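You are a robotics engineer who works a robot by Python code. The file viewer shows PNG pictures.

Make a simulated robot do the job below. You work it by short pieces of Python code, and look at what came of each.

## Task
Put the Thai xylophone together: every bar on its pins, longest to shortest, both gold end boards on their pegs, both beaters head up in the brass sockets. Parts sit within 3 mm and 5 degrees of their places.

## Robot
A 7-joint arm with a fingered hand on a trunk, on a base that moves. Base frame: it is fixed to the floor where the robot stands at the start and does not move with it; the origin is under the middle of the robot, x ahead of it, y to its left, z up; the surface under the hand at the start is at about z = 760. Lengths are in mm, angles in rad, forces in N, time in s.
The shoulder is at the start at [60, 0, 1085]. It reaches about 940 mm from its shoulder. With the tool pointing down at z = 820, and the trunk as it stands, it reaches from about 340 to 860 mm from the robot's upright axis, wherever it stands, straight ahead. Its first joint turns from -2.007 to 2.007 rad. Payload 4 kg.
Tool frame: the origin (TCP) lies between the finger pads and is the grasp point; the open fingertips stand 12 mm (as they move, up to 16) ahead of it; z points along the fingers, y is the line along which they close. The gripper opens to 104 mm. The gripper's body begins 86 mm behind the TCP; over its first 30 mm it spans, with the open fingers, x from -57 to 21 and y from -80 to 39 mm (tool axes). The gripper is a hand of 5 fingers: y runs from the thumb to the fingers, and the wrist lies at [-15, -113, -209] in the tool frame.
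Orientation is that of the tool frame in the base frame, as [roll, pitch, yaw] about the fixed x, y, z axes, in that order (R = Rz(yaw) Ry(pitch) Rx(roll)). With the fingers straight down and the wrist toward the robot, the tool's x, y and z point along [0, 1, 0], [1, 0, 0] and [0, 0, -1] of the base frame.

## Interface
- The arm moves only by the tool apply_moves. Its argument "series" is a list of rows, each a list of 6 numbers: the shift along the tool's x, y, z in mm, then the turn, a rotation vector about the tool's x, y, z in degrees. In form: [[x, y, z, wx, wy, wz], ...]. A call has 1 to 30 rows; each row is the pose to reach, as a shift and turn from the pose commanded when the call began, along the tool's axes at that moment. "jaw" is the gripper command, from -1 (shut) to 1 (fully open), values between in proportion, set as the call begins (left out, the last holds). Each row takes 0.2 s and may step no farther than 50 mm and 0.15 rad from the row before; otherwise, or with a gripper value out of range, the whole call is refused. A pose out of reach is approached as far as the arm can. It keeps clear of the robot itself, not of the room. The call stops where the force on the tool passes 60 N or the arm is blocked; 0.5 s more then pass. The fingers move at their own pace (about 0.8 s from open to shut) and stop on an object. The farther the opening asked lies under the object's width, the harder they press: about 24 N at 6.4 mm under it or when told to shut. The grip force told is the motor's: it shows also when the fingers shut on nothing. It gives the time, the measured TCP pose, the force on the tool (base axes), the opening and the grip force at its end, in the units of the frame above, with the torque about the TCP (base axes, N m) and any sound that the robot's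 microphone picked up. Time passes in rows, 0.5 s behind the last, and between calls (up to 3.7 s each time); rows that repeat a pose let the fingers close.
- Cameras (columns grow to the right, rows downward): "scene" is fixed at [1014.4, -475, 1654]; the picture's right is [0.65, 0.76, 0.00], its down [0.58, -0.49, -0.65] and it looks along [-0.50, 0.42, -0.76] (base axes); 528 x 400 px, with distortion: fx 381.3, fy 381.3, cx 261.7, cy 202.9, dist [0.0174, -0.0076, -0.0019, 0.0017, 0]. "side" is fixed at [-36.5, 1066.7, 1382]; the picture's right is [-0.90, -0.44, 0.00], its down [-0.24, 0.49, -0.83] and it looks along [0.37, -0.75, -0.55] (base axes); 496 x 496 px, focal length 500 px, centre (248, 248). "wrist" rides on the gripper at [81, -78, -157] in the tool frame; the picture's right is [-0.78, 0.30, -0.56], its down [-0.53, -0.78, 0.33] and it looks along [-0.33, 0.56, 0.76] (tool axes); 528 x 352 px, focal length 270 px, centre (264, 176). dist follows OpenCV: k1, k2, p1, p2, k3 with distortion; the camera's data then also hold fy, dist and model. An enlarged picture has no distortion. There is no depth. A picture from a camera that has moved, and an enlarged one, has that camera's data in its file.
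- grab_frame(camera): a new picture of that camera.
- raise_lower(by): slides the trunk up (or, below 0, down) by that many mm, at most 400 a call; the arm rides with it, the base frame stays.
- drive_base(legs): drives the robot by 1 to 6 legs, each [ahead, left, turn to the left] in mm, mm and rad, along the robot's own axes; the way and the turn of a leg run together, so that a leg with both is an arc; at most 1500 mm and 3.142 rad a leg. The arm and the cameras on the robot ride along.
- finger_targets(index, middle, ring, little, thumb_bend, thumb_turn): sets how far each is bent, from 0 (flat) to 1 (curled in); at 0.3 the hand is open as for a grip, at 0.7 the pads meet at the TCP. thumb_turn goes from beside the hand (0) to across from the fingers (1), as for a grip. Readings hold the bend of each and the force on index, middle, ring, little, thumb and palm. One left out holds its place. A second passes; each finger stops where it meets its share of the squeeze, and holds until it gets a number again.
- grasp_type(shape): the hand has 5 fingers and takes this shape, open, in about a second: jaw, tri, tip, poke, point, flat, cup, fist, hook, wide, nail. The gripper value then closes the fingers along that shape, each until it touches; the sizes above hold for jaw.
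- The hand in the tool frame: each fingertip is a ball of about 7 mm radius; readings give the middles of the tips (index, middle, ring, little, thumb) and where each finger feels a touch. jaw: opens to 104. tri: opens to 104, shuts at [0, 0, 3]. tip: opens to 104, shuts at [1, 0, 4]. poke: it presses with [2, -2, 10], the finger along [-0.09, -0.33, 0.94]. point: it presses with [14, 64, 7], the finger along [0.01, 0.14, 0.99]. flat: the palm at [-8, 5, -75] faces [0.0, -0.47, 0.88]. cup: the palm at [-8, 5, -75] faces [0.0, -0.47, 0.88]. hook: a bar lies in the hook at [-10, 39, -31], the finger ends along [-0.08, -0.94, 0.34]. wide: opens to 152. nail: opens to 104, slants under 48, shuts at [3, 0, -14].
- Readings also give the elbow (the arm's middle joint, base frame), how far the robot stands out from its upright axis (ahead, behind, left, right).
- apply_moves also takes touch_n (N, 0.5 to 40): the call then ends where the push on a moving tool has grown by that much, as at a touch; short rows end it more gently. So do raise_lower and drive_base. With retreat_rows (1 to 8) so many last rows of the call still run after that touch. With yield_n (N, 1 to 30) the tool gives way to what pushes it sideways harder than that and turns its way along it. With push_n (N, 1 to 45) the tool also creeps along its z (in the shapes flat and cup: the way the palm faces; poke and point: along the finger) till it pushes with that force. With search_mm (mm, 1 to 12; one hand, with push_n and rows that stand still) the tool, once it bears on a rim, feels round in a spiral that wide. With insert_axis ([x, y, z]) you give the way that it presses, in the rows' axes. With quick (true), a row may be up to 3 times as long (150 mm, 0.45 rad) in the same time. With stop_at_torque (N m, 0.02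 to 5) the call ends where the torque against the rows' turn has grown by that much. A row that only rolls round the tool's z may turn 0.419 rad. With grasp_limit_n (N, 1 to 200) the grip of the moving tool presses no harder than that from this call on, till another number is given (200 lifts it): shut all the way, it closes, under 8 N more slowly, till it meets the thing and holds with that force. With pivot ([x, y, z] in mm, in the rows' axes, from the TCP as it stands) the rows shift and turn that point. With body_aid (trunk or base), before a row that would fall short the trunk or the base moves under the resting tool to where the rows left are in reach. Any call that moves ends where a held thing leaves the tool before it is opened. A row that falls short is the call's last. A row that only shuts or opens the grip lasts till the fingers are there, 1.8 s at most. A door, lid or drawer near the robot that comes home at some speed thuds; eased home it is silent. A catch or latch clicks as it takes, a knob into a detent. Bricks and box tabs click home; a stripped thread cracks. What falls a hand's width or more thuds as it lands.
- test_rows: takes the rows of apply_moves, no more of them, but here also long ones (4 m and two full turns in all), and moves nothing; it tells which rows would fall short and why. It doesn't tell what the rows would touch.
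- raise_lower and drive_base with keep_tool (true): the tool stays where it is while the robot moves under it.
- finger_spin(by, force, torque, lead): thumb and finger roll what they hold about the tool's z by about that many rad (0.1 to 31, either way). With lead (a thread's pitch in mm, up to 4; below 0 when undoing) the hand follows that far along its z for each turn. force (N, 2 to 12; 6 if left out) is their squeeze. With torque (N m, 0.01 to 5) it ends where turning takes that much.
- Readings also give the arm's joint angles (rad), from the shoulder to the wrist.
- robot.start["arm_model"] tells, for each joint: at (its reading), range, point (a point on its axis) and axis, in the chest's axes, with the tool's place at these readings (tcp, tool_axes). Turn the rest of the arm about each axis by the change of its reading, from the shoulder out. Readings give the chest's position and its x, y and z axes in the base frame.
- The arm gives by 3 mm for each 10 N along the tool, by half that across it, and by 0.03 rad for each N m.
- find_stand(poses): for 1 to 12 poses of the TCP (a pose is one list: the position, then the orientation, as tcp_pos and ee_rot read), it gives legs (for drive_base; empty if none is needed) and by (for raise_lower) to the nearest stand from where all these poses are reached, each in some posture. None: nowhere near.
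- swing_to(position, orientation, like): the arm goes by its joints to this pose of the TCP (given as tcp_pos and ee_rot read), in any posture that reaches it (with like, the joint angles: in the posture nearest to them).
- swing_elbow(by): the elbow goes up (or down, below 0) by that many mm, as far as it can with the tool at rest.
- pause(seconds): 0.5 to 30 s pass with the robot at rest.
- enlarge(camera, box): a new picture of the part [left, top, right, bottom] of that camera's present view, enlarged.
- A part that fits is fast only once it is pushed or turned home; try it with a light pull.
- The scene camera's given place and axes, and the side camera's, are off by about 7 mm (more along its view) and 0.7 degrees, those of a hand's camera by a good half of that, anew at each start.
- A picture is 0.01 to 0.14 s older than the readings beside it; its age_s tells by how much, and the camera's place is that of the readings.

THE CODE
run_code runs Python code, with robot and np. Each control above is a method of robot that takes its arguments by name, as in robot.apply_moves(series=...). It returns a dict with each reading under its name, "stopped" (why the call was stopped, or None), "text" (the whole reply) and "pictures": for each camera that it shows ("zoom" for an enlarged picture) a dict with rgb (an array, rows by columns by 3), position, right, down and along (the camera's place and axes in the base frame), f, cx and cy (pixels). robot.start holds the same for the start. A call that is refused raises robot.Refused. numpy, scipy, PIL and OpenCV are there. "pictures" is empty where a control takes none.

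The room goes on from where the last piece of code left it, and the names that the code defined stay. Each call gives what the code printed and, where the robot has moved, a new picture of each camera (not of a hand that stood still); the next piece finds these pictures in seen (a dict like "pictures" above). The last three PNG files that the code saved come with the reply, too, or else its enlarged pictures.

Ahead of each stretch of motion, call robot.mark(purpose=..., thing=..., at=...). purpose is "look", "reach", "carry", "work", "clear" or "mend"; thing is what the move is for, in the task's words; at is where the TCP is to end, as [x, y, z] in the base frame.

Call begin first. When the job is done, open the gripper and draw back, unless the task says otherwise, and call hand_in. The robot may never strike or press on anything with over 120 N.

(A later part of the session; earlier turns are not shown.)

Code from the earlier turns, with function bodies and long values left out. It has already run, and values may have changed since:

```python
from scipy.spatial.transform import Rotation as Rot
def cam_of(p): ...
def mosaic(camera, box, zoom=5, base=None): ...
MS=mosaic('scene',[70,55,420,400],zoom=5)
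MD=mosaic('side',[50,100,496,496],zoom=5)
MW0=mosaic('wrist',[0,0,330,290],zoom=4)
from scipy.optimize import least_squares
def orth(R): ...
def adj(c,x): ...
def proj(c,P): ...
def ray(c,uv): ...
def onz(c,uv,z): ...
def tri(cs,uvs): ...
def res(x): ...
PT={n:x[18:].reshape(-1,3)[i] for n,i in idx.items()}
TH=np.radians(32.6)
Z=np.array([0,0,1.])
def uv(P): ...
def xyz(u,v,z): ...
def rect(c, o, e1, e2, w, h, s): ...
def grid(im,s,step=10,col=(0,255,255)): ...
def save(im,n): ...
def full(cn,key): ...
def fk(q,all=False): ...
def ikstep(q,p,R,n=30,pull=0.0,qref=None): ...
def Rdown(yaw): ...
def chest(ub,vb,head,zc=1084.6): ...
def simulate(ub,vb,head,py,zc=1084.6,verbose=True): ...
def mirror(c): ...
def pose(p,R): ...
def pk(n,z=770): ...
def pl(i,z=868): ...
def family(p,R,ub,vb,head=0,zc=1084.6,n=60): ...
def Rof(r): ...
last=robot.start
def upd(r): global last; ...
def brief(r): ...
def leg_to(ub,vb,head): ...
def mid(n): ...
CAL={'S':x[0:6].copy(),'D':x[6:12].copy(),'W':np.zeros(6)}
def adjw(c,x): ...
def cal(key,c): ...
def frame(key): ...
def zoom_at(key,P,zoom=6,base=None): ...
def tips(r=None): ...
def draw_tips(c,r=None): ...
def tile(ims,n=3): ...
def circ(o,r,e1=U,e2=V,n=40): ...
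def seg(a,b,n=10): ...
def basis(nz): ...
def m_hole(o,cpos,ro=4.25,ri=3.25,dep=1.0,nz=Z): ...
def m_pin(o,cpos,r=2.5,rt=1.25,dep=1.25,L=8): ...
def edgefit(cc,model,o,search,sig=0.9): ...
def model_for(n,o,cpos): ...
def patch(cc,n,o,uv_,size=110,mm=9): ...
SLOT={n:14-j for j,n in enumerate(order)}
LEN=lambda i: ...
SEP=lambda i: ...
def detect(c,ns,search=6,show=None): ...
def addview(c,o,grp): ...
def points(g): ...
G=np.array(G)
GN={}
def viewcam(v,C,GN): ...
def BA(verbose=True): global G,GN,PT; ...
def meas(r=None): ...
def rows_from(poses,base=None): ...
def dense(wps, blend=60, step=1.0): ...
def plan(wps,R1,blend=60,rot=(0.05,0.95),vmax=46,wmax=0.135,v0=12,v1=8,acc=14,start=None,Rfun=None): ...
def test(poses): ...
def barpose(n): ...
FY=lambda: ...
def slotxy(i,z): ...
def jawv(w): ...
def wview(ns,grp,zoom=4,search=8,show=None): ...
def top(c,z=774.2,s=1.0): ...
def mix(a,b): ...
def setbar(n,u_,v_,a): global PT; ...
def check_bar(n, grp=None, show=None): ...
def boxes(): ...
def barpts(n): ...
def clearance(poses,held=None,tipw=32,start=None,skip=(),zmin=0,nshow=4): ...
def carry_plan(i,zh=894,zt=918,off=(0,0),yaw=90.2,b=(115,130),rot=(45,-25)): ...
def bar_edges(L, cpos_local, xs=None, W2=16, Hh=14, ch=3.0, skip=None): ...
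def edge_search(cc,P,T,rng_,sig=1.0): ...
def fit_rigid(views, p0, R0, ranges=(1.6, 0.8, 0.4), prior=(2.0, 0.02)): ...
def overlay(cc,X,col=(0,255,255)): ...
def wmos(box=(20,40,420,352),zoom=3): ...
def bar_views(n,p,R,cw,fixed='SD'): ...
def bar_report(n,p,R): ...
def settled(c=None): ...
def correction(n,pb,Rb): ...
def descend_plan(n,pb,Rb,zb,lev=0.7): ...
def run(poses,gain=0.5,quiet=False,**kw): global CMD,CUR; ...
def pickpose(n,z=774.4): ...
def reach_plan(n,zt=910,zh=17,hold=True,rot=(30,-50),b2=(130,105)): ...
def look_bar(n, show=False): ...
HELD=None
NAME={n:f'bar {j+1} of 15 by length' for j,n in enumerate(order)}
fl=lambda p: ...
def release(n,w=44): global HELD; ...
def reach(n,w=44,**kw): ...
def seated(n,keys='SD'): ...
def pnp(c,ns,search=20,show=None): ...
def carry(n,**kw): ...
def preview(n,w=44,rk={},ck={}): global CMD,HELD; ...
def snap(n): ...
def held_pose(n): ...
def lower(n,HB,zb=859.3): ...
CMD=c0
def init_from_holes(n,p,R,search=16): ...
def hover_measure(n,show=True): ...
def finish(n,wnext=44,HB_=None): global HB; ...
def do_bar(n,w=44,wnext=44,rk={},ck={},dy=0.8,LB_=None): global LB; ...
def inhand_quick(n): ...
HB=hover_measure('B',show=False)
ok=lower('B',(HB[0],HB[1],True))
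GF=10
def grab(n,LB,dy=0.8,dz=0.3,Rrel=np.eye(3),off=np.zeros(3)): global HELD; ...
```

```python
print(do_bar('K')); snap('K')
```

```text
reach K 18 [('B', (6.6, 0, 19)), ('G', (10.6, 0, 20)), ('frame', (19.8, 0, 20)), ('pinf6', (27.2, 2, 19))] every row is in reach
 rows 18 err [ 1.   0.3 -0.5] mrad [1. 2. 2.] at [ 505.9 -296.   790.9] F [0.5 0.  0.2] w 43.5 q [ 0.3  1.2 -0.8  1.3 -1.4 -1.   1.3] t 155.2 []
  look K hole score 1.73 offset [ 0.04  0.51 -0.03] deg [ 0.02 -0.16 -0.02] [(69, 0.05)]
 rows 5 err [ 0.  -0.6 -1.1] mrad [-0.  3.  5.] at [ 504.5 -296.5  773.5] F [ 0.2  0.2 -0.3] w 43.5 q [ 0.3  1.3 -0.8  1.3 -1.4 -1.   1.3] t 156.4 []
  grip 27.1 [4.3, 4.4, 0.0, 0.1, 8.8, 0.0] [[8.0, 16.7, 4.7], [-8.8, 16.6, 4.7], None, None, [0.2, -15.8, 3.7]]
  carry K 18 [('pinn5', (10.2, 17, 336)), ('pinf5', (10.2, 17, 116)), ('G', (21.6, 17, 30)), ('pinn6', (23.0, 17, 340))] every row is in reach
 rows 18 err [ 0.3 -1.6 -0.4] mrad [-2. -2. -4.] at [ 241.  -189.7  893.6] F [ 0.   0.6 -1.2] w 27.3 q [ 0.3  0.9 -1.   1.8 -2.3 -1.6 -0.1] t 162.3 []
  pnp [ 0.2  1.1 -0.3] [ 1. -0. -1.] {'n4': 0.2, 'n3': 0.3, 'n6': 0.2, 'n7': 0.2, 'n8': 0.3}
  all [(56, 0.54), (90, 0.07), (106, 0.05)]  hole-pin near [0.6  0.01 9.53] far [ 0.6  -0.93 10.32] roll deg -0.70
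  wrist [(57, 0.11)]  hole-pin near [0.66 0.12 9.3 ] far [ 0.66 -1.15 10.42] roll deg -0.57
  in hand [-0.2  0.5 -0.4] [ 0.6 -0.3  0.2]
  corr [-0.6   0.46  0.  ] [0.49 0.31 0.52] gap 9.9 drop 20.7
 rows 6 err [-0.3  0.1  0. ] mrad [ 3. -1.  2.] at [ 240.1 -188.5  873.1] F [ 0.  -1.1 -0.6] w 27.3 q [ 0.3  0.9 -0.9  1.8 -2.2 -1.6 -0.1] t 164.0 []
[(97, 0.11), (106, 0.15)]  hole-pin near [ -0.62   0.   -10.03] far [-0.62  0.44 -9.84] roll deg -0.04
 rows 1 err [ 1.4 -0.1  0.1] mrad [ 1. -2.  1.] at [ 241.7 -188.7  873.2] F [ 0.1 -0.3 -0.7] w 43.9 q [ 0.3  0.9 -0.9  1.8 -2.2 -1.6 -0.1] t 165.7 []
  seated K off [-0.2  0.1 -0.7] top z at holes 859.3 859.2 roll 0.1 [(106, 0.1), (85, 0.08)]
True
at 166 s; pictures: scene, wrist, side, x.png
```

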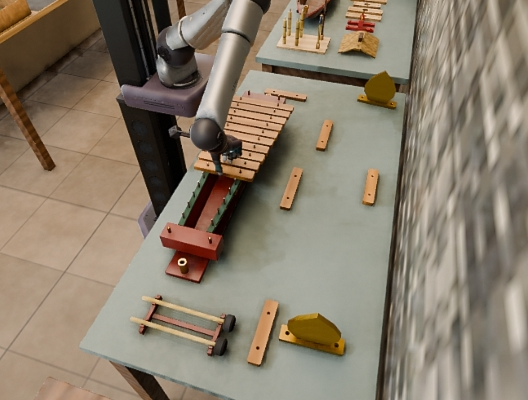

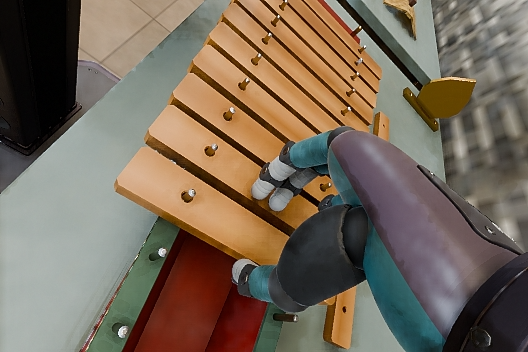

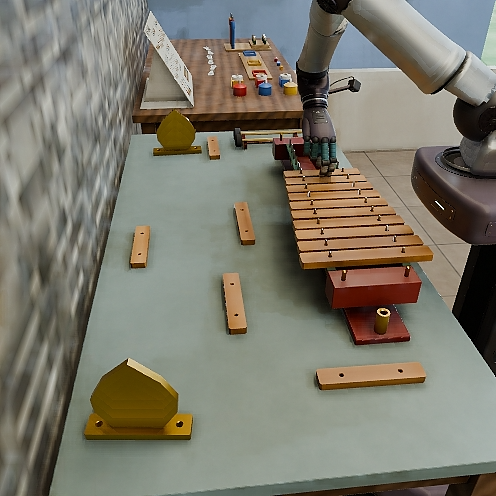

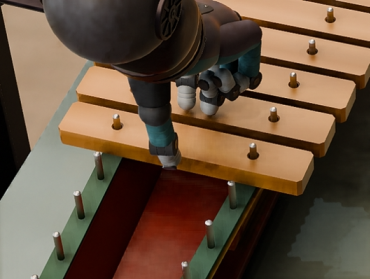

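```python
ok=do_bar('H',rk=dict(b2=(90,105),rot=(25,-45)),ck=dict(b=(80,90),rot=(60,-15))); print(ok); snap('H')
if ok:
    print(barpose('A')); preview('A',rk=dict(zt=915,b2=(70,110)),ck=dict(b=(90,90)))
```

```text
reach H 17 [('G', (5.7, 0, 19)), ('K', (10.6, 0, 20)), ('frame', (19.0, 0, 20)), ('pinf6', (26.2, 2, 19))] every row is in reach
 rows 17 err [ 0.5  2.  -0.1] mrad [ 3. -1.  3.] at [ 440.2 -118.8  791.3] F [ 0.4  0.2 -0.1] w 43.9 q [-0.2  1.1 -0.9  2.  -1.  -0.9  1. ] t 169.6 []
  look H hole score 1.35 offset [ 1.09  0.76 -0.16] deg [-0.04 -0.18  0.1 ] [(69, 0.05)]
 rows 5 err [-0.1 -0.1 -1. ] mrad [3. 0. 0.] at [ 440.3 -121.2  773.2] F [ 0.6 -0.2  0.9] w 43.9 q [-0.1  1.1 -0.8  2.  -1.  -0.9  1. ] t 170.9 []
  grip 26.9 [4.3, 6.0, 0.0, 0.0, 10.2, 0.0] [[8.5, 15.4, 4.7], [-7.9, 15.0, 3.9], None, None, [0.5, -16.9, 3.5]]
  carry H 18 [('pinn4', (10.2, 17, 336)), ('pinf4', (10.2, 17, 116)), ('K', (21.6, 17, 30)), ('pinn5', (23.0, 17, 340))] every row is in reach
 rows 18 err [-1.1 -1.5 -0.4] mrad [-0.  0.  0.] at [ 239.7 -229.6  893.6] F [-1.  -0.6 -0.3] w 26.2 q [ 0.4  1.  -1.   1.7 -2.3 -1.7 -0.1] t 176.8 []
  pnp [0.4 1.2 0.1] [ 2. -1.  1.] {'n3': 0.3, 'n2': 0.2, 'n5': 0.2, 'n6': 0.3, 'n7': 0.1}
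  all [(59, 0.57), (91, 0.71), (99, 0.04)]  hole-pin near [-0.52 -0.95 10.03] far [-0.52 -0.95  9.93] roll deg -0.98
  wrist [(59, 0.18)]  hole-pin near [-0.44 -0.81  9.73] far [-0.44 -1.16  9.85] roll deg -0.71
  in hand [-0.6  0.  -0.5] [ 1.   0.  -0.1]
  corr [0.52 0.95 0.  ] [ 0.68 -0.04 -0.  ] gap 10.0 drop 20.8
 rows 6 err [-0.4  1.7  0.1] mrad [-2.  7. -2.] at [ 240.4 -226.4  873.1] F [0.4 0.3 0. ] w 26.2 q [ 0.4  1.  -0.9  1.7 -2.3 -1.6 -0.1] t 178.5 []
[(99, 0.02), (100, 0.07)]  hole-pin near [ -0.42   0.36 -10.  ] far [ -0.42   0.19 -10.57] roll deg -0.51
 rows 1 err [-0.2  1.4  0.2] mrad [-3.  6. -1.] at [ 240.6 -226.3  873.3] F [-1.2 -0.3  0.1] w 44.2 q [ 0.4  1.  -0.9  1.7 -2.3 -1.6 -0.1] t 180.0 []
  seated H off [-0.  -0.3 -0.7] top z at holes 859.3 859.2 roll 0.2 [(100, 0.06), (79, 0.12)]
True
(np.float64(284.585274015917), np.float64(380.384236061429), np.float64(179.60019718661775))
 reach 20 [('K', (5.6, 0, 19)), ('H', (9.5, 0, 20)), ('frame', (18.8, 0, 20)), ('G', (28.2, 0, 19))]
 down [('socketL', (39.8, 0, 7)), ('blockL', (52.3, 0, 14)), ('pegL', (57.8, 0, 15)), ('frame', (91.4, 0, 15))]
 carry 21 [('pinn3', (10.2, 20, 336)), ('pinf3', (10.2, 20, 116)), ('H', (21.6, 20, 30)), ('pinn4', (23.0, 20, 340))]
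  every row is in reach
at 180 s; pictures: scene, wrist, side, x.png
```

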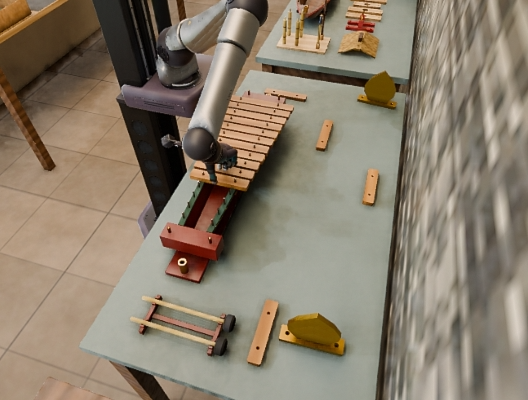

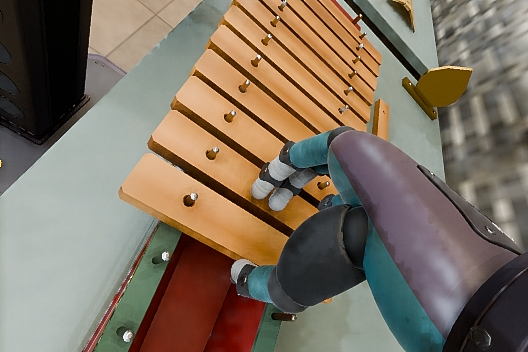

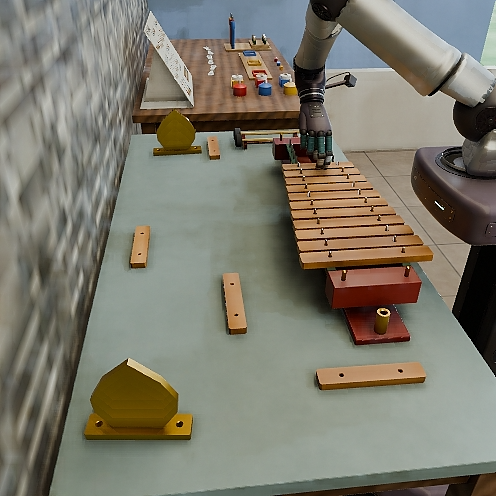

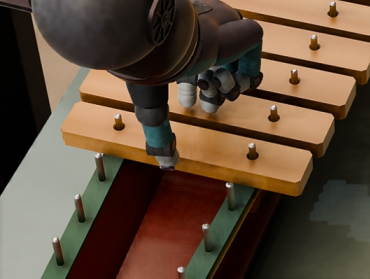

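```python
ok=do_bar('A',rk=dict(zt=915,b2=(70,110)),ck=dict(b=(90,90))); print(ok); snap('A')
if ok: preview('D')
```

```text
reach A 20 [('K', (5.6, 0, 19)), ('H', (9.5, 0, 20)), ('frame', (18.8, 0, 20)), ('G', (28.2, 0, 19))] every row is in reach
 rows 20 err [ 0.4 -0.6 -0.7] mrad [-1.  2.  3.] at [285.  380.6 790.7] F [-0.2  1.  -0.1] w 44.2 q [-1.1  0.9 -0.6  2.  -1.3 -0.9  0.7] t 185.3 []
  look A hole score 1.68 offset [ 0.02 -0.85 -0.13] deg [ 0.13 -0.03  0.05] [(66, 0.08)]
 rows 5 err [0.7 0.6 0.6] mrad [-2.  3.  2.] at [285.1 381.3 775.2] F [0.1 0.8 0. ] w 44.2 q [-1.1  0.9 -0.6  2.  -1.2 -0.9  0.6] t 186.7 []
  grip 25.7 [4.4, 5.3, 0.0, 0.1, 9.2, 0.0] [[7.9, 13.8, 3.5], [-8.8, 14.1, 4.7], None, None, [0.3, -17.9, 3.5]]
  carry A 21 [('pinn3', (10.2, 20, 336)), ('pinf3', (10.2, 20, 116)), ('H', (21.6, 20, 30)), ('pinn4', (23.0, 20, 340))] every row is in reach
 rows 21 err [-1.2  0.5  1.4] mrad [ 0. -2. -1.] at [ 239.9 -267.6  895.4] F [-0.7  0.1 -0.3] w 26.2 q [ 0.5  1.  -0.9  1.5 -2.3 -1.7 -0.1] t 194.0 []
  pnp [-0.1  0.6 -1.1] [-0.  1. -0.] {'n2': 0.1, 'n1': 0.2, 'n4': 0.1, 'n5': 0.1, 'n6': 0.0}
  all [(57, 0.61), (82, 0.68), (94, 0.81)]  hole-pin near [-0.96  0.02 10.63] far [-0.98 -1.33  8.96] roll deg -1.46
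  wrist [(57, 0.16)]  hole-pin near [-0.92  0.16 10.32] far [-0.94 -1.55  8.59] roll deg -1.29
  in hand [-0.4 -1.6  1.5] [1.5 1.1 0.7]
  corr [0.97 0.66 0.  ] [ 1.02 -0.69  0.79] gap 9.8 drop 20.6
 rows 6 err [0.7 0.1 0.6] mrad [ 0. -6. -4.] at [ 241.9 -267.4  874.7] F [-0.2  0.4 -0.7] w 26.3 q [ 0.5  1.  -0.9  1.5 -2.3 -1.7 -0.1] t 195.7 []
[(91, 0.18), (94, 0.44)]  hole-pin near [ -0.59   0.68 -10.01] far [-0.59 -0.89 -9.78] roll deg -0.22
 rows 1 err [ 0.5 -0.   0.5] mrad [-0. -5. -4.] at [ 241.9 -267.4  874.7] F [ 1.  -0.1  0.3] w 44.0 q [ 0.5  1.  -0.9  1.5 -2.3 -1.7 -0.1] t 197.2 []
  seated A off [ 0.4  0.6 -0.7] top z at holes 859.3 859.2 roll 0.1 [(93, 0.04), (75, 0.82)]
True
 reach 19 [('H', (7.1, 0, 18)), ('A', (10.4, 0, 20)), ('frame', (20.0, 0, 20)), ('pinf5', (27.7, 4, 20))]
 down [('M', (40.5, 0, 14)), ('F', (44.0, 0, 14)), ('E', (59.8, 0, 14)), ('pinf14', (73.6, 0, 15))]
 carry 20 [('pinn2', (10.2, 19, 336)), ('pinf2', (10.2, 19, 116)), ('A', (21.6, 19, 30)), ('pinn3', (23.0, 19, 340))]
  every row is in reach
at 197 s; pictures: scene, wrist, side, x.png
```

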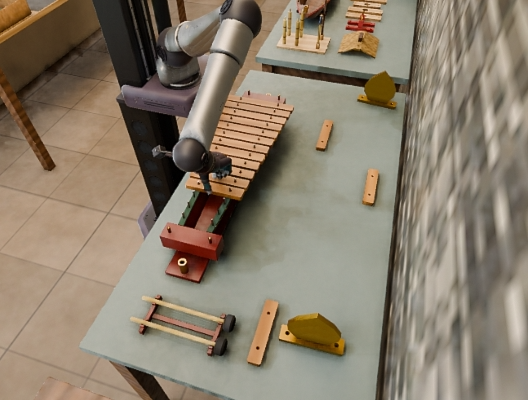

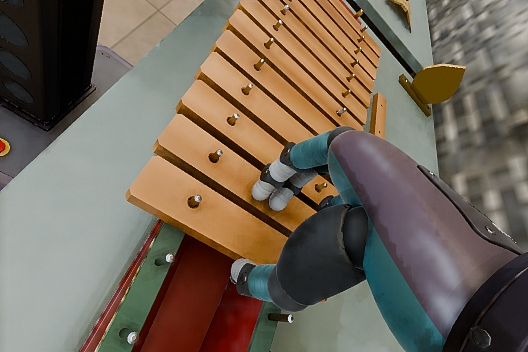

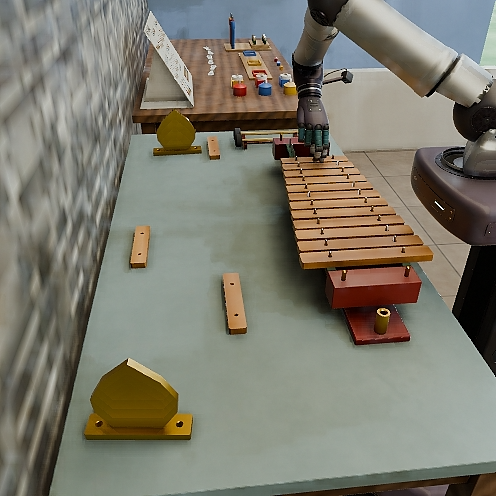

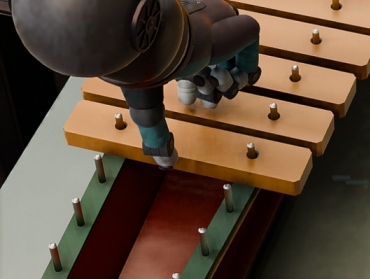

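```python
ok=do_bar('D'); print(ok); snap('D')
```

```text
reach D 19 [('H', (7.1, 0, 18)), ('A', (10.4, 0, 20)), ('frame', (20.0, 0, 20)), ('pinf5', (27.7, 4, 20))] every row is in reach
 rows 19 err [ 0.   0.2 -1. ] mrad [ 1. -3.  5.] at [488.5 173.4 790.4] F [-0.4  0.1  0.3] w 43.7 q [-1.   1.1 -0.9  2.  -0.8 -0.5  1.6] t 202.4 []
  look D hole score 1.62 offset [0.44 0.61 0.4 ] deg [-0.01 -0.07  0.04] [(63, 0.02)]
 rows 5 err [0.2 1.3 0.4] mrad [ 0. -3. -2.] at [489.1 175.  775.6] F [-0.4  0.7 -0.5] w 43.7 q [-1.   1.1 -0.8  2.  -0.8 -0.5  1.6] t 203.7 []
  grip 26.1 [5.6, 3.9, 0.1, 0.1, 9.6, 0.1] [[8.9, 14.9, 3.9], [-9.0, 15.2, 4.6], None, None, [-0.4, -16.2, 3.4]]
  carry D 20 [('pinn2', (10.2, 19, 336)), ('pinf2', (10.2, 19, 116)), ('A', (21.6, 19, 30)), ('pinn3', (23.0, 19, 340))] every row is in reach
 rows 20 err [-2.1  1.9  1.1] mrad [-3.  4. -2.] at [ 239.1 -306.2  895.1] F [-0.8  0.9 -1. ] w 26.2 q [ 0.6  1.1 -0.9  1.4 -2.3 -1.8 -0. ] t 210.6 []
  pnp [ 0.5 -0.7 -0.8] [-1. -1. -1.] {'n1': 0.3, 'n0': 0.3, 'n3': 0.2, 'n4': 0.2, 'n5': 0.1}
  all [(53, 0.58), (83, 0.02), (88, 0.84)]  hole-pin near [-0.84 -1.1   9.53] far [-0.88  1.39  9.24] roll deg -0.26
  wrist [(53, 0.12)]  hole-pin near [-0.79 -1.03  9.36] far [-0.83  1.27  9.12] roll deg -0.17
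  in hand [-1.3 -2.5  1.6] [ 0.1 -0.  -1.7]
  corr [ 0.86 -0.15  0.  ] [ 0.19 -0.12 -1.54] gap 9.4 drop 20.2
 rows 6 err [-1.6 -1.   0.9] mrad [-1.  1.  3.] at [ 239.5 -308.3  875.3] F [-0.9  0.5 -1.1] w 26.2 q [ 0.6  1.1 -0.9  1.4 -2.3 -1.7 -0. ] t 212.2 []
[(84, 0.03), (88, 0.79)]  hole-pin near [-0.34 -0.62 -9.8 ] far [-0.35 -0.13 -9.79] roll deg -0.08
 rows 1 err [-0.6 -1.4 -0.1] mrad [-2. -0.  4.] at [ 240.2 -308.9  874.4] F [-0.2 -0.3 -0.3] w 43.1 q [ 0.6  1.1 -0.9  1.4 -2.3 -1.7 -0. ] t 213.6 []
  seated D off [ 0.1  0.2 -0.7] top z at holes 859.4 859.2 roll -0.1 [(88, 0.05), (68, 0.83)]
True
at 214 s; pictures: scene, wrist, side, x.png
```

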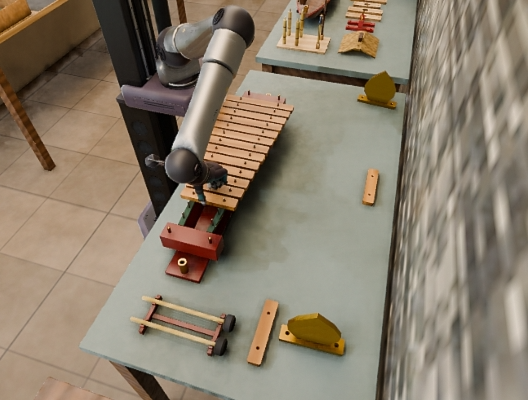

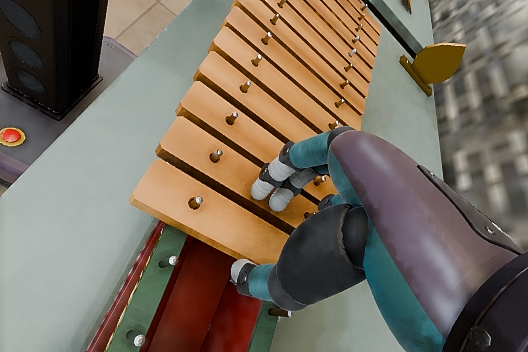

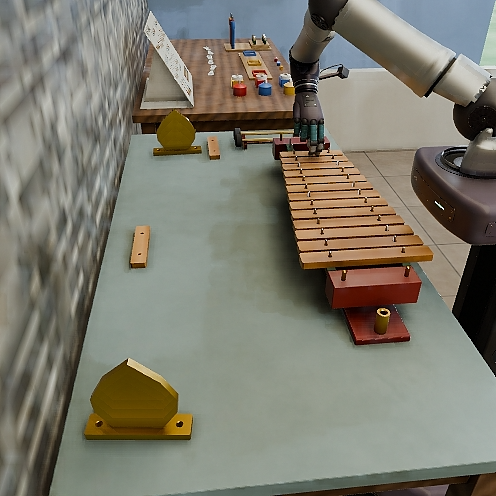

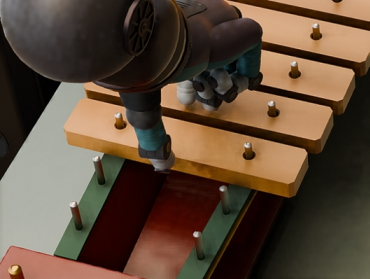

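```python
def Rtilt(yaw,t):
    # tool y along table angle yaw, the hand leaning back by t deg about tool y (wrist toward +x of the upright tool)
    return Rdown(yaw)@Rot.from_euler('y',-t,degrees=True).as_matrix()
print(uv(Rtilt(90,25)[:,2]))
def fam(p,R,ub,vb,n=50,head=0):
    f=family(p,R,ub,vb,head=head,n=n)
    if len(f)==0: return 'none'
    f=f[(f[:,5]<0)&(f[:,4]<0)&(f[:,6]>-1)&(f[:,7]>1030)]
    return f[::max(1,len(f)//4)].round(2) if len(f) else 'none in this wrist posture'
for vb in (-270,-310):
    print(vb,'J\n',fam(*pickpose('J'),-55,vb,90))
    print('Q\n',fam(xyz(603,-584,871),Rtilt(93,25),-55,vb))
    print('Qplace\n',fam(xyz(241,-444,956),Rtilt(90,25),-55,vb))
# table legs
for nm,px in (('leg top',(305,1575)),('leg top b',(420,1605))): print(nm,uv(onz(cal('S',MS),px,660)),uv(onz(cal('S',MS),px,700)))
```

```text
[ 0.42  0.   -0.91]
-270 J
 [[  -0.88    1.7    -1.46    1.03   -1.38   -0.77    2.92 1039.82  224.49   -1.49]
 [  -0.88    1.69   -1.45    1.03   -1.39   -0.77    2.92 1041.58  224.79   -1.45]
 [  -0.86    1.58   -1.25    1.03   -1.58   -0.66    2.9  1079.87  233.02   -4.94]
 [  -0.82    1.5    -1.09    1.03   -1.75   -0.57    2.91 1109.1   241.66  -13.75]
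 [  -0.8     1.45   -0.99    1.03   -1.87   -0.51    2.94 1125.46  247.56  -21.47]
 [  -0.75    1.39   -0.84    1.03   -2.07   -0.44    3.   1147.36  256.99  -35.85]]
Q
 [[   0.5     1.48   -1.03    0.44   -1.4    -1.75    0.51 1115.12  311.31 -435.65]
 [   0.52    1.46   -0.88    0.44   -1.56   -1.71    0.51 1125.05  307.01 -441.35]
 [   0.52    1.45   -0.83    0.44   -1.6    -1.7     0.51 1127.67  305.59 -443.2 ]
 [   0.54    1.43   -0.73    0.44   -1.7    -1.68    0.51 1132.97  302.26 -447.51]
 [   0.65    1.38   -0.14    0.44   -2.27   -1.57    0.56 1151.26  277.29 -478.94]
 [   0.67    1.38   -0.08    0.44   -2.33   -1.56    0.57 1151.74  274.42 -482.49]
 [   0.78    1.4     0.47    0.44   -2.86   -1.5     0.67 1143.84  249.14 -513.22]]
Qplace
 [[  -0.05    1.04   -1.51    2.14   -1.95   -2.01   -0.58 1262.75  305.51 -256.  ]
 [  -0.05    1.04   -1.51    2.14   -1.95   -2.01   -0.58 1263.1   305.3  -256.04]
 [   0.14    0.55   -1.09    2.14   -2.18   -1.56   -0.33 1383.63  184.78 -295.7 ]
 [   0.54    0.35   -0.58    2.14   -2.34   -1.36   -0.17 1413.42  107.48 -332.25]
 [   0.7     0.32   -0.41    2.14   -2.38   -1.32   -0.13 1416.6    89.81 -341.46]
 [   1.95    0.53    1.06    2.14   -2.86   -1.06    0.36 1386.98  -61.75 -433.68]]
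-310 J
 none in this wrist posture
Q
 [[   0.3     1.54   -1.41    0.69   -1.04   -1.86    0.47 1094.79  339.19 -411.86]
 [   0.39    1.36   -0.82    0.69   -1.63   -1.66    0.42 1158.51  321.47 -438.75]
 [   0.63    1.25   -0.01    0.69   -2.37   -1.42    0.53 1194.18  272.7  -506.43]
 [   0.8     1.29    0.5     0.69   -2.86   -1.34    0.67 1180.89  239.24 -551.15]]
Qplace
 [[  -1.45   -0.3    -2.37    2.25   -2.59   -1.08    0.15 1419.06   -7.93 -413.05]
 [  -0.19    1.04   -1.57    2.25   -1.93   -2.01   -0.56 1262.77  300.53 -253.76]
 [  -0.16    0.76   -1.42    2.25   -2.03   -1.75   -0.44 1338.88  242.02 -271.35]
 [   0.2     0.33   -0.88    2.25   -2.26   -1.36   -0.19 1415.75  115.93 -332.93]
 [   0.78    0.23   -0.23    2.25   -2.39   -1.23   -0.06 1425.57   61.07 -366.13]]
leg top [ 188.96 -749.01  660.  ] [ 205.44 -757.1   700.  ]
leg top b [ 251.05 -744.85  660.  ] [ 265.03 -753.11  700.  ]
at 214 s; pictures: none, as the robot has not moved
```

```python
def drive(ub,vb,head=0):
    global CMD
    r=upd(robot.drive_base(legs=[leg_to(ub,vb,head)])); CMD=settled()
    x_,y_,h_=r['robot x, y, heading']; print('drive',r['stopped'],uv([x_,y_,0]),'head %.2f'%np.degrees(h_-TH),'tcp',uv(CMD[0]),'vs reading',uv(CMD[0]-np.array(r['tcp_pos'])),'t',r['time']); return r
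p0=CMD[0]
robot.mark(purpose='clear',thing=NAME['D'],at=fl(np.r_[p0[:2],915]))
run(plan([np.r_[p0[:2],915]],CMD[1],v0=20,v1=20))
robot.mark(purpose='reach',thing=NAME['O'],at=fl(pickpose('O')[0]))
drive(-25,-272)
def pickpose(n,z=774.4):
    u_,v_,a=barpose(n); R=Rdown(a-90); return xyz(u_,v_,z)+R[:,1]*0.8+R[:,0]*(-5 if n=='O' else 0),R
preview('O',w=40,rk=dict(zt=925,b2=(60,110),rot=(10,-90)),ck=dict(b=(70,120),rot=(85,-20))); save(np.zeros((8,8,3),np.uint8),'h.png')
```

```text
rows 3 err [-0.6  0.3 -1.5] mrad [-2.  1.  3.] at [ 240.  -307.6  913.5] F [-0.4 -0.7 -1. ] w 43.1 q [ 0.6  1.  -0.9  1.4 -2.3 -1.8 -0. ] t 214.9 []
drive None [ -23.43 -270.13    0.  ] head -0.34 tcp [ 266.24 -636.8   913.97] vs reading [-0.44  0.83 -0.63] t 217.3
 reach 18 [('Qplate', (4.7, 17, 0)), ('Qfoot', (11.8, 17, 18)), ('Qplate2', (14.9, 15, 1)), ('rack', (15.9, 17, 6))]
 down [('Qfoot', (2.7, 0, 4)), ('Qplate', (4.7, 0, 0)), ('rack', (15.9, 0, 6)), ('Qplate2', (22.8, 0, 1))]
 carry 20 [('Qplate', (4.7, 2, 0)), ('pinn1', (10.2, 19, 336)), ('pinf1', (10.2, 19, 116)), ('Qplate2', (14.9, 2, 1))]
  every row is in reach
at 217 s; pictures: scene, wrist, side, h.png
```

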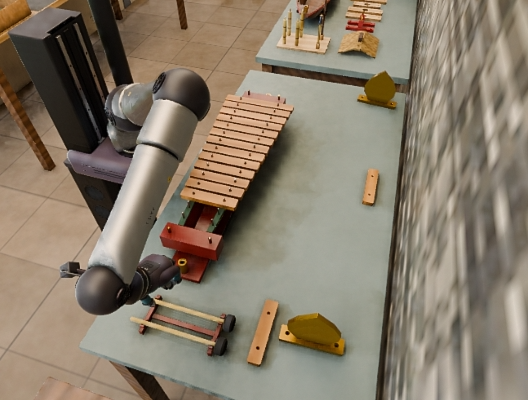

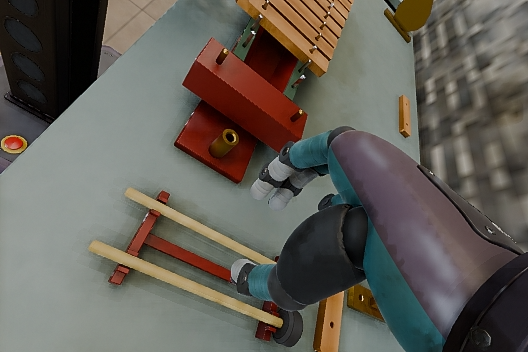

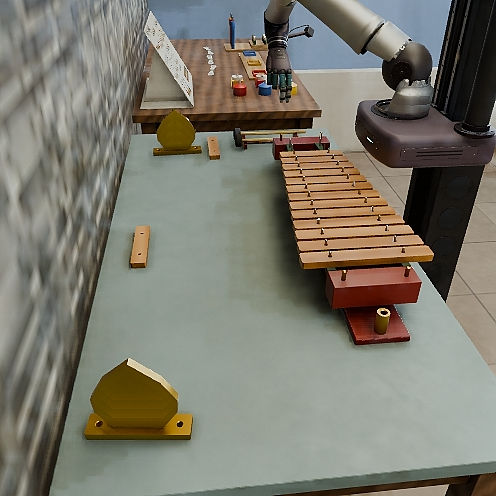

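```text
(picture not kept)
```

```python
MWB=mosaic('wrist',[60,0,400,352],zoom=4); MWB['key']='W'; ims=[]
CWB=pnp(MWB,['gR0','gR1','sR','O0','n2','f1','J0'],24,ims); save(np.hstack(ims),'b.png')
def pickpose(n,z=774.4):
    u_,v_,a=barpose(n); R=Rdown(a-90); return xyz(u_,v_,z)+R[:,1]*(-0.8 if n=='O' else 0.8)+R[:,0]*(-5 if n=='O' else 0),R
rk=dict(zt=916,b2=(80,105),rot=(5,-100)); ck=dict(b=(70,120),rot=(85,-20))
preview('O',w=40,rk=rk,ck=ck)
LB=reach('O',40,**rk); print(LB[2],last['fingertips'])
save(tile([zoom_at('S',CMD[0]+Z*20,6)['rgb'],zoom_at('D',CMD[0]+Z*20,6)['rgb']]),'a.png')
```

```text
pnp [-0.1  0.8  0.3] [1. 0. 1.] {'gR0': 0.3, 'gR1': 0.1, 'sR': 0.7, 'O0': 35.9, 'f1': 0.1}
 reach 18 [('Qplate', (6.3, 17, 0)), ('Qfoot', (12.8, 17, 18)), ('rack', (14.3, 17, 6)), ('Qplate2', (15.9, 15, 1))]
 down [('Qfoot', (3.2, 0, 4)), ('Qplate', (6.3, 0, 0)), ('rack', (14.3, 0, 6)), ('Qplate2', (23.5, 0, 1))]
 carry 20 [('Qplate', (6.3, 2, 0)), ('pinn1', (10.2, 19, 336)), ('pinf1', (10.2, 19, 116)), ('rack', (14.5, 1, 6))]
  every row is in reach
  reach O 18 [('Qplate', (6.3, 17, 0)), ('Qfoot', (12.8, 17, 18)), ('rack', (14.3, 17, 6)), ('Qplate2', (15.9, 15, 1))] every row is in reach
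 rows 18 err [-0.2 -0.2 -0.5] mrad [-2. -1.  0.] at [ 489.1 -602.7  790.9] F [ 0.3  0.8 -0.2] w 40.3 q [ 0.2  1.2 -0.8  1.6 -1.3 -1.   1.2] t 221.6 []
  look O hole score 1.59 offset [ 0.45 -0.36 -0.63] deg [ 0.01 -0.16 -0.08] [(60, 0.09)]
True [[8.9, 27.3, 4.2], [-9.2, 26.6, 3.8], [-25.1, -6.9, -54.9], [-36.3, -7.7, -61.8], [0.1, -28.1, 3.0]]
at 222 s; pictures: scene, wrist, side, b.png, a.png
```

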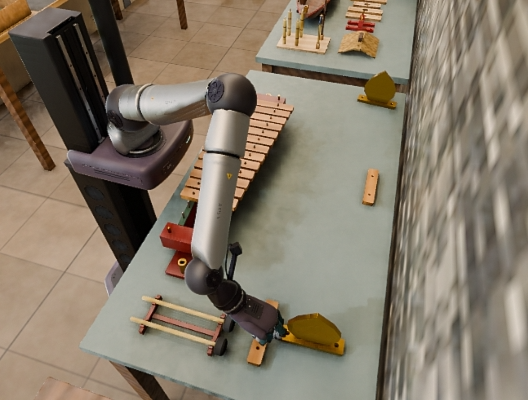

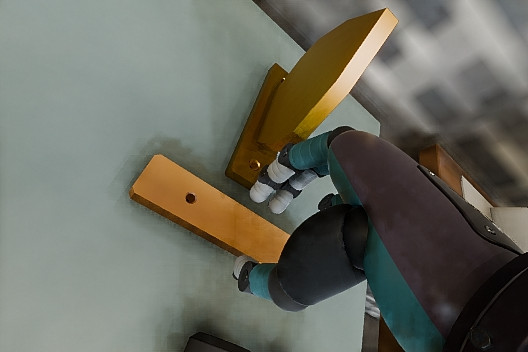

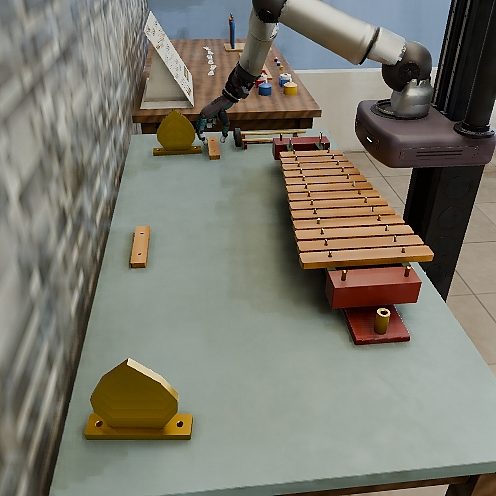

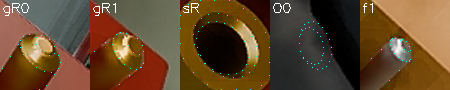

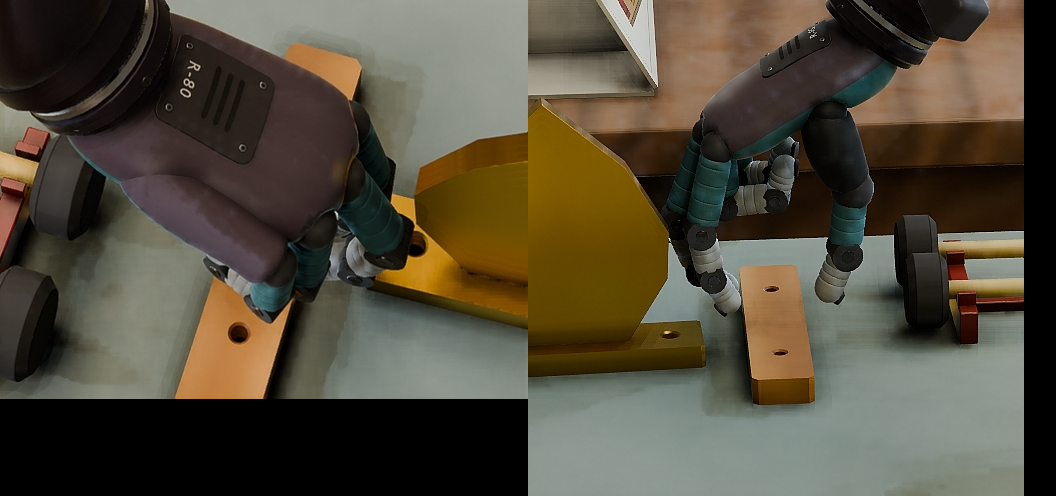

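```python
def carry(n,du=0,**kw):
    i=SLOT[n]; ps=carry_plan(i,off=(du,0.8),**kw); cl=clearance(ps,barpts(n)+[du,0,0,0],zmin=792); t=test(ps).split('\n')[0]; print('  carry',n,len(ps),cl,t)
    assert t.startswith('every row') and cl[0][1][0]>4
    robot.mark(purpose='carry',thing=NAME[n],at=fl(slotxy(i,874)))
    r=run(ps); assert r['stopped'] is None
grab('O',LB,dy=-0.8,off=np.array([-4.,0,0])); carry('O',du=4,**ck); ok=finish('O'); print(ok); snap('O')
if ok: preview('J')
```

```text
rows 5 err [-0.   0.4  0.9] mrad [-2.  1.  1.] at [ 489.8 -601.4  774.9] F [ 0.4 -0.  -0.7] w 40.3 q [ 0.2  1.2 -0.8  1.6 -1.3 -1.   1.1] t 222.9 []
  grip 28.4 [6.0, 3.5, 0.1, 0.0, 9.2, 0.1] [[9.5, 14.1, 3.9], [-8.6, 15.0, 2.2], None, None, [-0.1, -18.1, 2.9]]
  carry O 20 [('Qplate', (5.7, 2, 0)), ('pinn1', (10.2, 19, 336)), ('pinf1', (10.2, 19, 116)), ('Qplate2', (14.8, 2, 1))] every row is in reach
 rows 20 err [-0.   0.9  1. ] mrad [-2.  0. -1.] at [ 245.4 -347.2  895. ] F [0.6 0.1 0.2] w 27.1 q [-0.1  0.6 -0.9  2.3 -2.2 -1.3  0.1] t 229.6 []
  pnp [ 0.1 -0.1 -0.2] [-1. -0. -1.] {'n0': 0.1, 'n2': 0.2, 'n3': 0.1, 'n4': 0.1}
  all [(49, 0.8), (81, 0.64), (77, 0.84)]  hole-pin near [ 0.55 -1.81 10.44] far [ 0.5  -0.06  8.43] roll deg -0.56
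  wrist [(50, 0.08)]  hole-pin near [ 0.59 -1.93 10.67] far [ 0.56 -0.75  8.86] roll deg -0.39
  in hand [ 3.2 -2.5  1.5] [ 0.5  1.3 -1.2]
  corr [-0.52  0.93  0.  ] [ 0.4  -0.9  -1.13] gap 9.4 drop 20.2
 rows 6 err [-0.2 -0.1  0.2] mrad [-2. -1.  3.] at [ 244.5 -347.   874.6] F [ 0.3  0.1 -1.7] w 27.1 q [-0.1  0.6 -0.9  2.3 -2.2 -1.3  0. ] t 231.3 []
[(74, 0.04), (81, 0.78)]  hole-pin near [ -0.17   0.17 -10.27] far [ -0.18   0.05 -11.02] roll deg -0.05
 rows 1 err [-0.2 -0.1  0.3] mrad [-1. -1.  2.] at [ 244.5 -347.   874.7] F [-0.   0.1  0.1] w 43.7 q [-0.1  0.6 -0.9  2.3 -2.2 -1.3  0. ] t 232.8 []
  seated O off [ 0.2 -0.  -0.7] top z at holes 859.4 859.2 roll -0.1 [(81, 0.03), (66, 0.84)]
True
 reach 19 [('D', (6.8, 0, 18)), ('O', (10.5, 0, 20)), ('frame', (20.4, 0, 20)), ('pinf2', (23.7, 1, 19))]
 down [('wall', (39.8, 0, 1)), ('I', (196.4, 0, 16)), ('N', (198.4, 0, 16)), ('L', (199.0, 0, 16))]
 carry 20 [('pinn0', (10.2, 19, 336)), ('pinf0', (10.2, 19, 116)), ('O', (21.6, 19, 30)), ('pinn1', (23.0, 19, 340))]
  every row is in reach
at 233 s; pictures: scene, wrist, side, x.png
```

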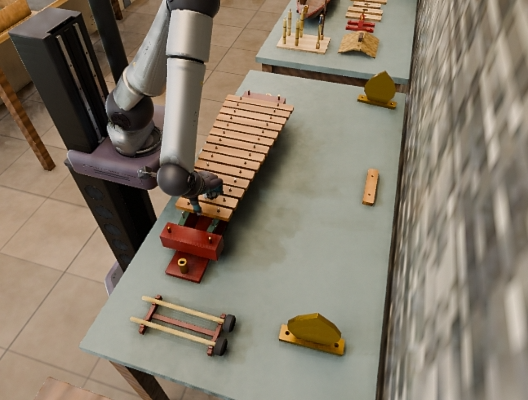

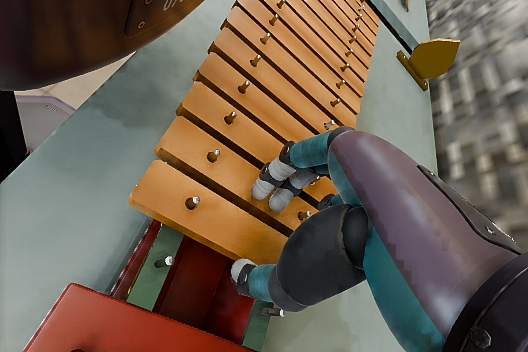

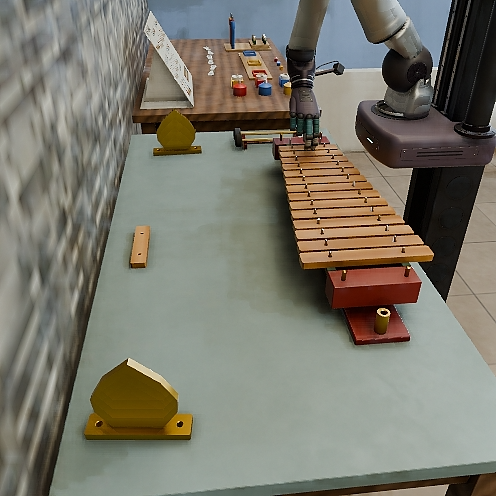

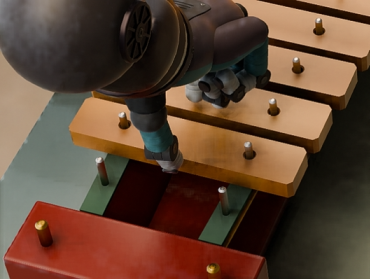

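```python
ok=do_bar('J',wnext=44); print(ok); snap('J')
```

```text
reach J 19 [('D', (6.8, 0, 18)), ('O', (10.5, 0, 20)), ('frame', (20.4, 0, 20)), ('pinf2', (23.7, 1, 19))] every row is in reach
 rows 19 err [ 0.4  0.4 -1.2] mrad [-3. -4.  0.] at [679.6 -40.1 790.2] F [ 0.1 -0.1 -0.7] w 43.7 q [-0.9  1.4 -0.9  1.2 -1.8 -0.5  2.8] t 237.6 []
  look J hole score 1.70 offset [-0.09 -0.43 -0.44] deg [ 0.01 -0.09 -0.12] [(57, 0.08)]
 rows 5 err [ 0.2 -0.1  1.5] mrad [-4. -4.  3.] at [679.1 -41.2 775.9] F [0.4 0.1 0.1] w 43.7 q [-0.9  1.4 -0.9  1.2 -1.8 -0.4  2.8] t 239.1 []
  grip 27.6 [4.8, 5.2, 0.0, 0.0, 10.2, 0.1] [[7.8, 16.2, 3.9], [-8.2, 16.2, 4.3], None, None, [-0.1, -16.1, 2.9]]
  carry J 20 [('pinn0', (10.2, 19, 336)), ('pinf0', (10.2, 19, 116)), ('O', (21.6, 19, 30)), ('pinn1', (23.0, 19, 340))] every row is in reach
 rows 20 err [-1.5 -1.5  0.5] mrad [ 3.  4. -3.] at [ 240.2 -389.6  894.5] F [ 0.4  0.2 -0.4] w 27.1 q [ 0.   0.6 -0.9  2.2 -2.3 -1.4  0.1] t 245.8 []
  pnp [0.6 0.2 0.3] [ 0. -1.  1.] {'n1': 0.3, 'n2': 0.7, 'n3': 0.3}
  all [(51, 0.55), (64, 0.02), (76, 0.88)]  hole-pin near [-2.15 -1.52  9.96] far [-2.15 -1.36  9.67] roll deg -0.53
  wrist [(51, 0.07)]  hole-pin near [-2.03 -1.53  9.97] far [-2.03 -1.93 10.42] roll deg -0.45
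  in hand [ 0.6 -0.6  0.6] [ 0.7 -0.  -0.3]
  corr [2.15 1.44 0.  ] [ 0.37 -0.14 -0.11] gap 9.8 drop 20.6
 rows 6 err [-1.7  1.2  0.4] mrad [ 7. -0.  2.] at [ 241.3 -386.3  874.1] F [-0.5  0.1 -0.6] w 27.3 q [ 0.1  0.7 -0.8  2.2 -2.3 -1.3  0. ] t 247.6 []
[(44, 0.05), (76, 0.03)]  hole-pin near [  0.1    2.32 -11.2 ] far [  0.1    1.18 -11.37] roll deg 0.08
lowering check failed
False
at 248 s; pictures: scene, wrist, side, x.png
```

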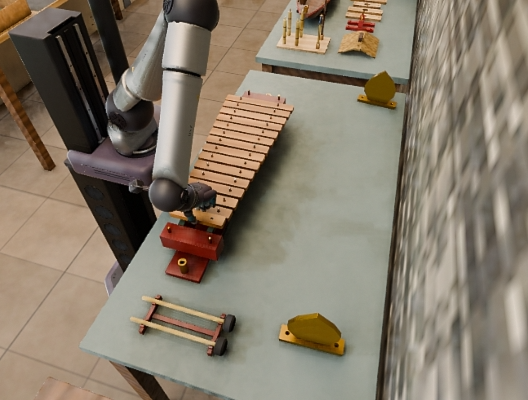

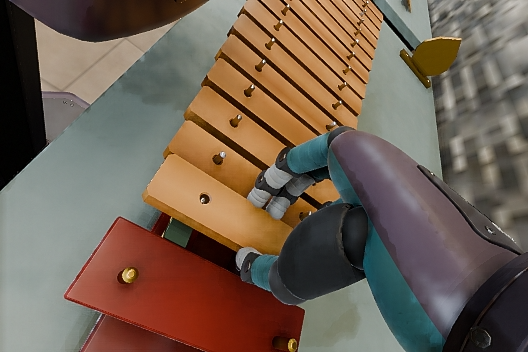

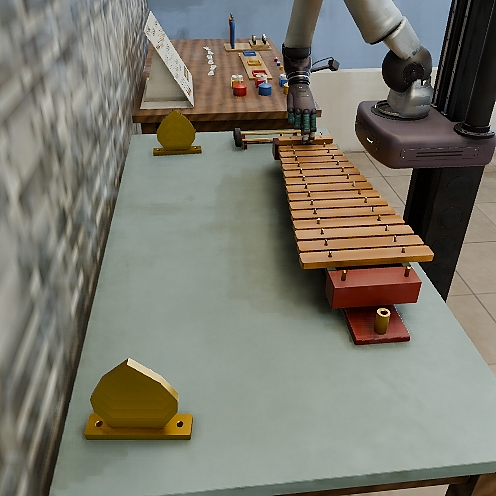

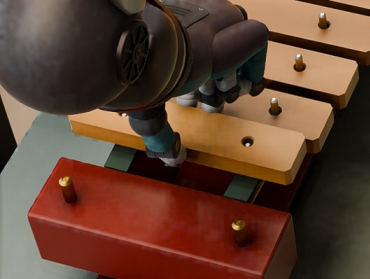

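```python
def frame_check():
    out={}
    for key,ns in (('S',['gR0','gR1','sR','gL0','gL1']),('D',['gL0','gL1','sL'])):
        b=frame(key)
        for n in ns:
            c=zoom_at(key,PT[n],6,b); cc=cal(key,c); p,s=edgefit(cc,model_for(n,PT[n],cc['pos']),PT[n],6)
            if p is not None: out[key+n]=(uv(onz(cc,p,PT[n][2])-PT[n])[:2].round(1).tolist(),round(s,1))
    print(out)
frame_check()
save(tile([zoom_at('W',PT['n0'],6)['rgb'],zoom_at('S',PT['f0'],6)['rgb']]),'a.png')
```

```text
{'SgR0': ([-0.3, 0.2], np.float64(1.5)), 'SgR1': ([-0.3, 0.0], np.float64(1.5)), 'SsR': ([-0.2, -0.3], np.float64(1.9)), 'SgL0': ([1.8, -4.7], np.float64(1.8)), 'SgL1': ([1.3, -4.5], np.float64(1.8)), 'DgL0': ([-0.1, -0.2], np.float64(1.7)), 'DgL1': ([-0.2, -0.1], np.float64(1.6)), 'DsL': ([-0.3, 0.2], np.float64(1.9))}
at 248 s; pictures: a.png
```

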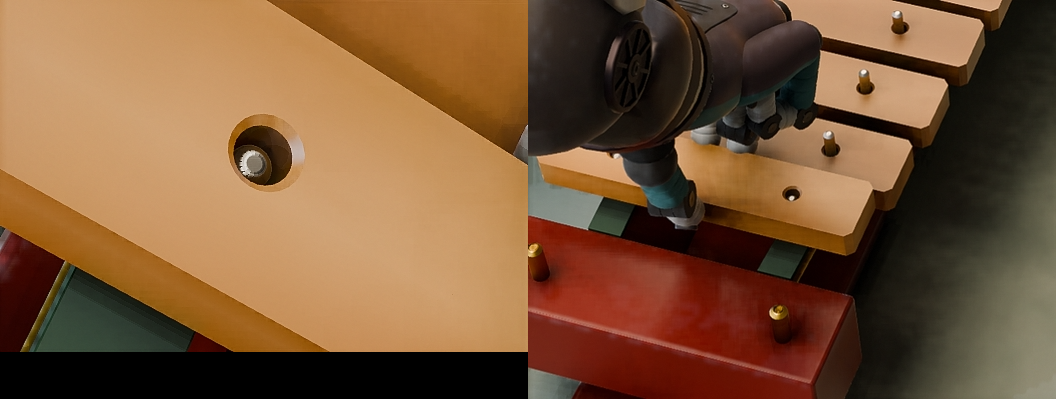

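```python
release('J',40); seated('J')
BD=dict(fl=75,fw=18,ft=12,th=5,x0=36,x1=58,h1=32,x2=60,h2=58,x3=40,h3=94,H=128)
def board_edges(cl,d=None,skip=None):
    d=d or BD; P=[];T=[]
    def add(a,b,n): p,t=seg(np.array(a,float),np.array(b,float),n+2); P.append(p[1:-1]);T.append(t[1:-1])
    vs=[(d['x0'],0),(d['x1'],d['h1']),(d['x2'],d['h2']),(d['x3'],d['h3']),(0,d['H'])]; sy=np.sign(cl[1])
    for sx in (-1,1):
        for (xa,ha),(xb,hb) in zip(vs[:-1],vs[1:]):
            add((sx*xa,sy*d['th'],-ha),(sx*xb,sy*d['th'],-hb),9)
            nrm=np.array([sx*(hb-ha),0,(xb-xa)]); nrm=nrm/np.linalg.norm(nrm); w=cl-np.array([sx*xa,0,-ha])
            if nrm@w/np.linalg.norm(w)>0.3: add((sx*xa,-sy*d['th'],-ha),(sx*xb,-sy*d['th'],-hb),9)
    add((-d['fl']+3,sy*d['fw'],0),(d['fl']-3,sy*d['fw'],0),26); add((-d['fl']+3,sy*d['fw'],d['ft']),(d['fl']-3,sy*d['fw'],d['ft']),26)
    for sx in (-1,1):
        add((sx*d['fl'],-d['fw']+3,0),(sx*d['fl'],d['fw']-3,0),9); add((sx*62,-sy*d['fw'],0),(sx*(d['fl']-3),-sy*d['fw'],0),4)
    P=np.vstack(P);T=np.vstack(T)
    if skip is not None: m=~skip(P); P,T=P[m],T[m]
    return P,T
def boardpose(n):
    u_,v_,a=barpose(n); return xyz(u_,v_,G[9]),Rdown((a-90+180)%360-180)
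data=[]
for c,n in ((MS,'Q'),(MD,'P'),(MD,'Q'),(MS,'P'),(MW0,'Q')):
    cc=cal(c['key'],c) if c['key']!='W' else viewcam(dict(cam=c,grp=0),CAL,GN); data.append((cc,)+boardpose(n))
keys=list(BD)
for rg in (2,1,0.6):
    ms=[]
    for cc,p,R in data:
        cl=R.T@(cc['pos']-p); P,T=board_edges(cl); sc=cc['f']/np.linalg.norm(p-cc['pos']); ms.append((cl,sc)+edge_search(cc,p+P@R.T,T@R.T,max(1.5,rg*sc)))
    def res(x):
        d=dict(zip(keys,x)); r=[]
        for (cc,p,R),(cl,sc,m,nn,ok) in zip(data,ms):
            P,T=board_edges(cl,d)
            if len(P)!=len(m): P=P[:len(m)] if len(P)>len(m) else np.vstack([P,P[:len(m)-len(P)]])
            e=(((proj(cc,p+P@R.T)-m)*nn).sum(1)/sc/0.2)[ok]; r.append(np.sign(e)*np.sqrt(np.log1p(e**2)))
        return np.concatenate(r)
    s=least_squares(res,np.array([BD[k_] for k_ in keys],float)); BD=dict(zip(keys,s.x))
print({k_:round(v,1) for k_,v in BD.items()})
ims=[]
for cc,p,R in data[:2]+data[4:]:
    P,T=board_edges(R.T@(cc['pos']-p)); im=overlay(cc,p+P@R.T); q=proj(cc,p+P@R.T); lo=np.maximum(q.min(0)-20,0).astype(int); hi=(q.max(0)+20).astype(int); ims.append(im[lo[1]:hi[1],lo[0]:hi[0]])
save(tile(ims),'a.png')
```

```text
rows 1 err [-1.4  0.9  0.4] mrad [ 6. -1.  2.] at [ 241.3 -386.3  874.2] F [0.9 0.  0.2] w 38.7 q [ 0.1  0.7 -0.9  2.2 -2.3 -1.3  0. ] t 249.1 []
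  seated J off [ 0.1  0.4 -0.7] top z at holes 859.3 859.2 roll -0.1 [(69, 0.09), (66, 0.87)]
{'fl': np.float64(74.9), 'fw': np.float64(18.1), 'ft': np.float64(11.9), 'th': np.float64(5.9), 'x0': np.float64(35.6), 'x1': np.float64(57.6), 'h1': np.float64(32.9), 'x2': np.float64(59.7), 'h2': np.float64(58.0), 'x3': np.float64(39.5), 'h3': np.float64(93.0), 'H': np.float64(127.6)}
at 249 s; pictures: scene, wrist, side, a.png
```

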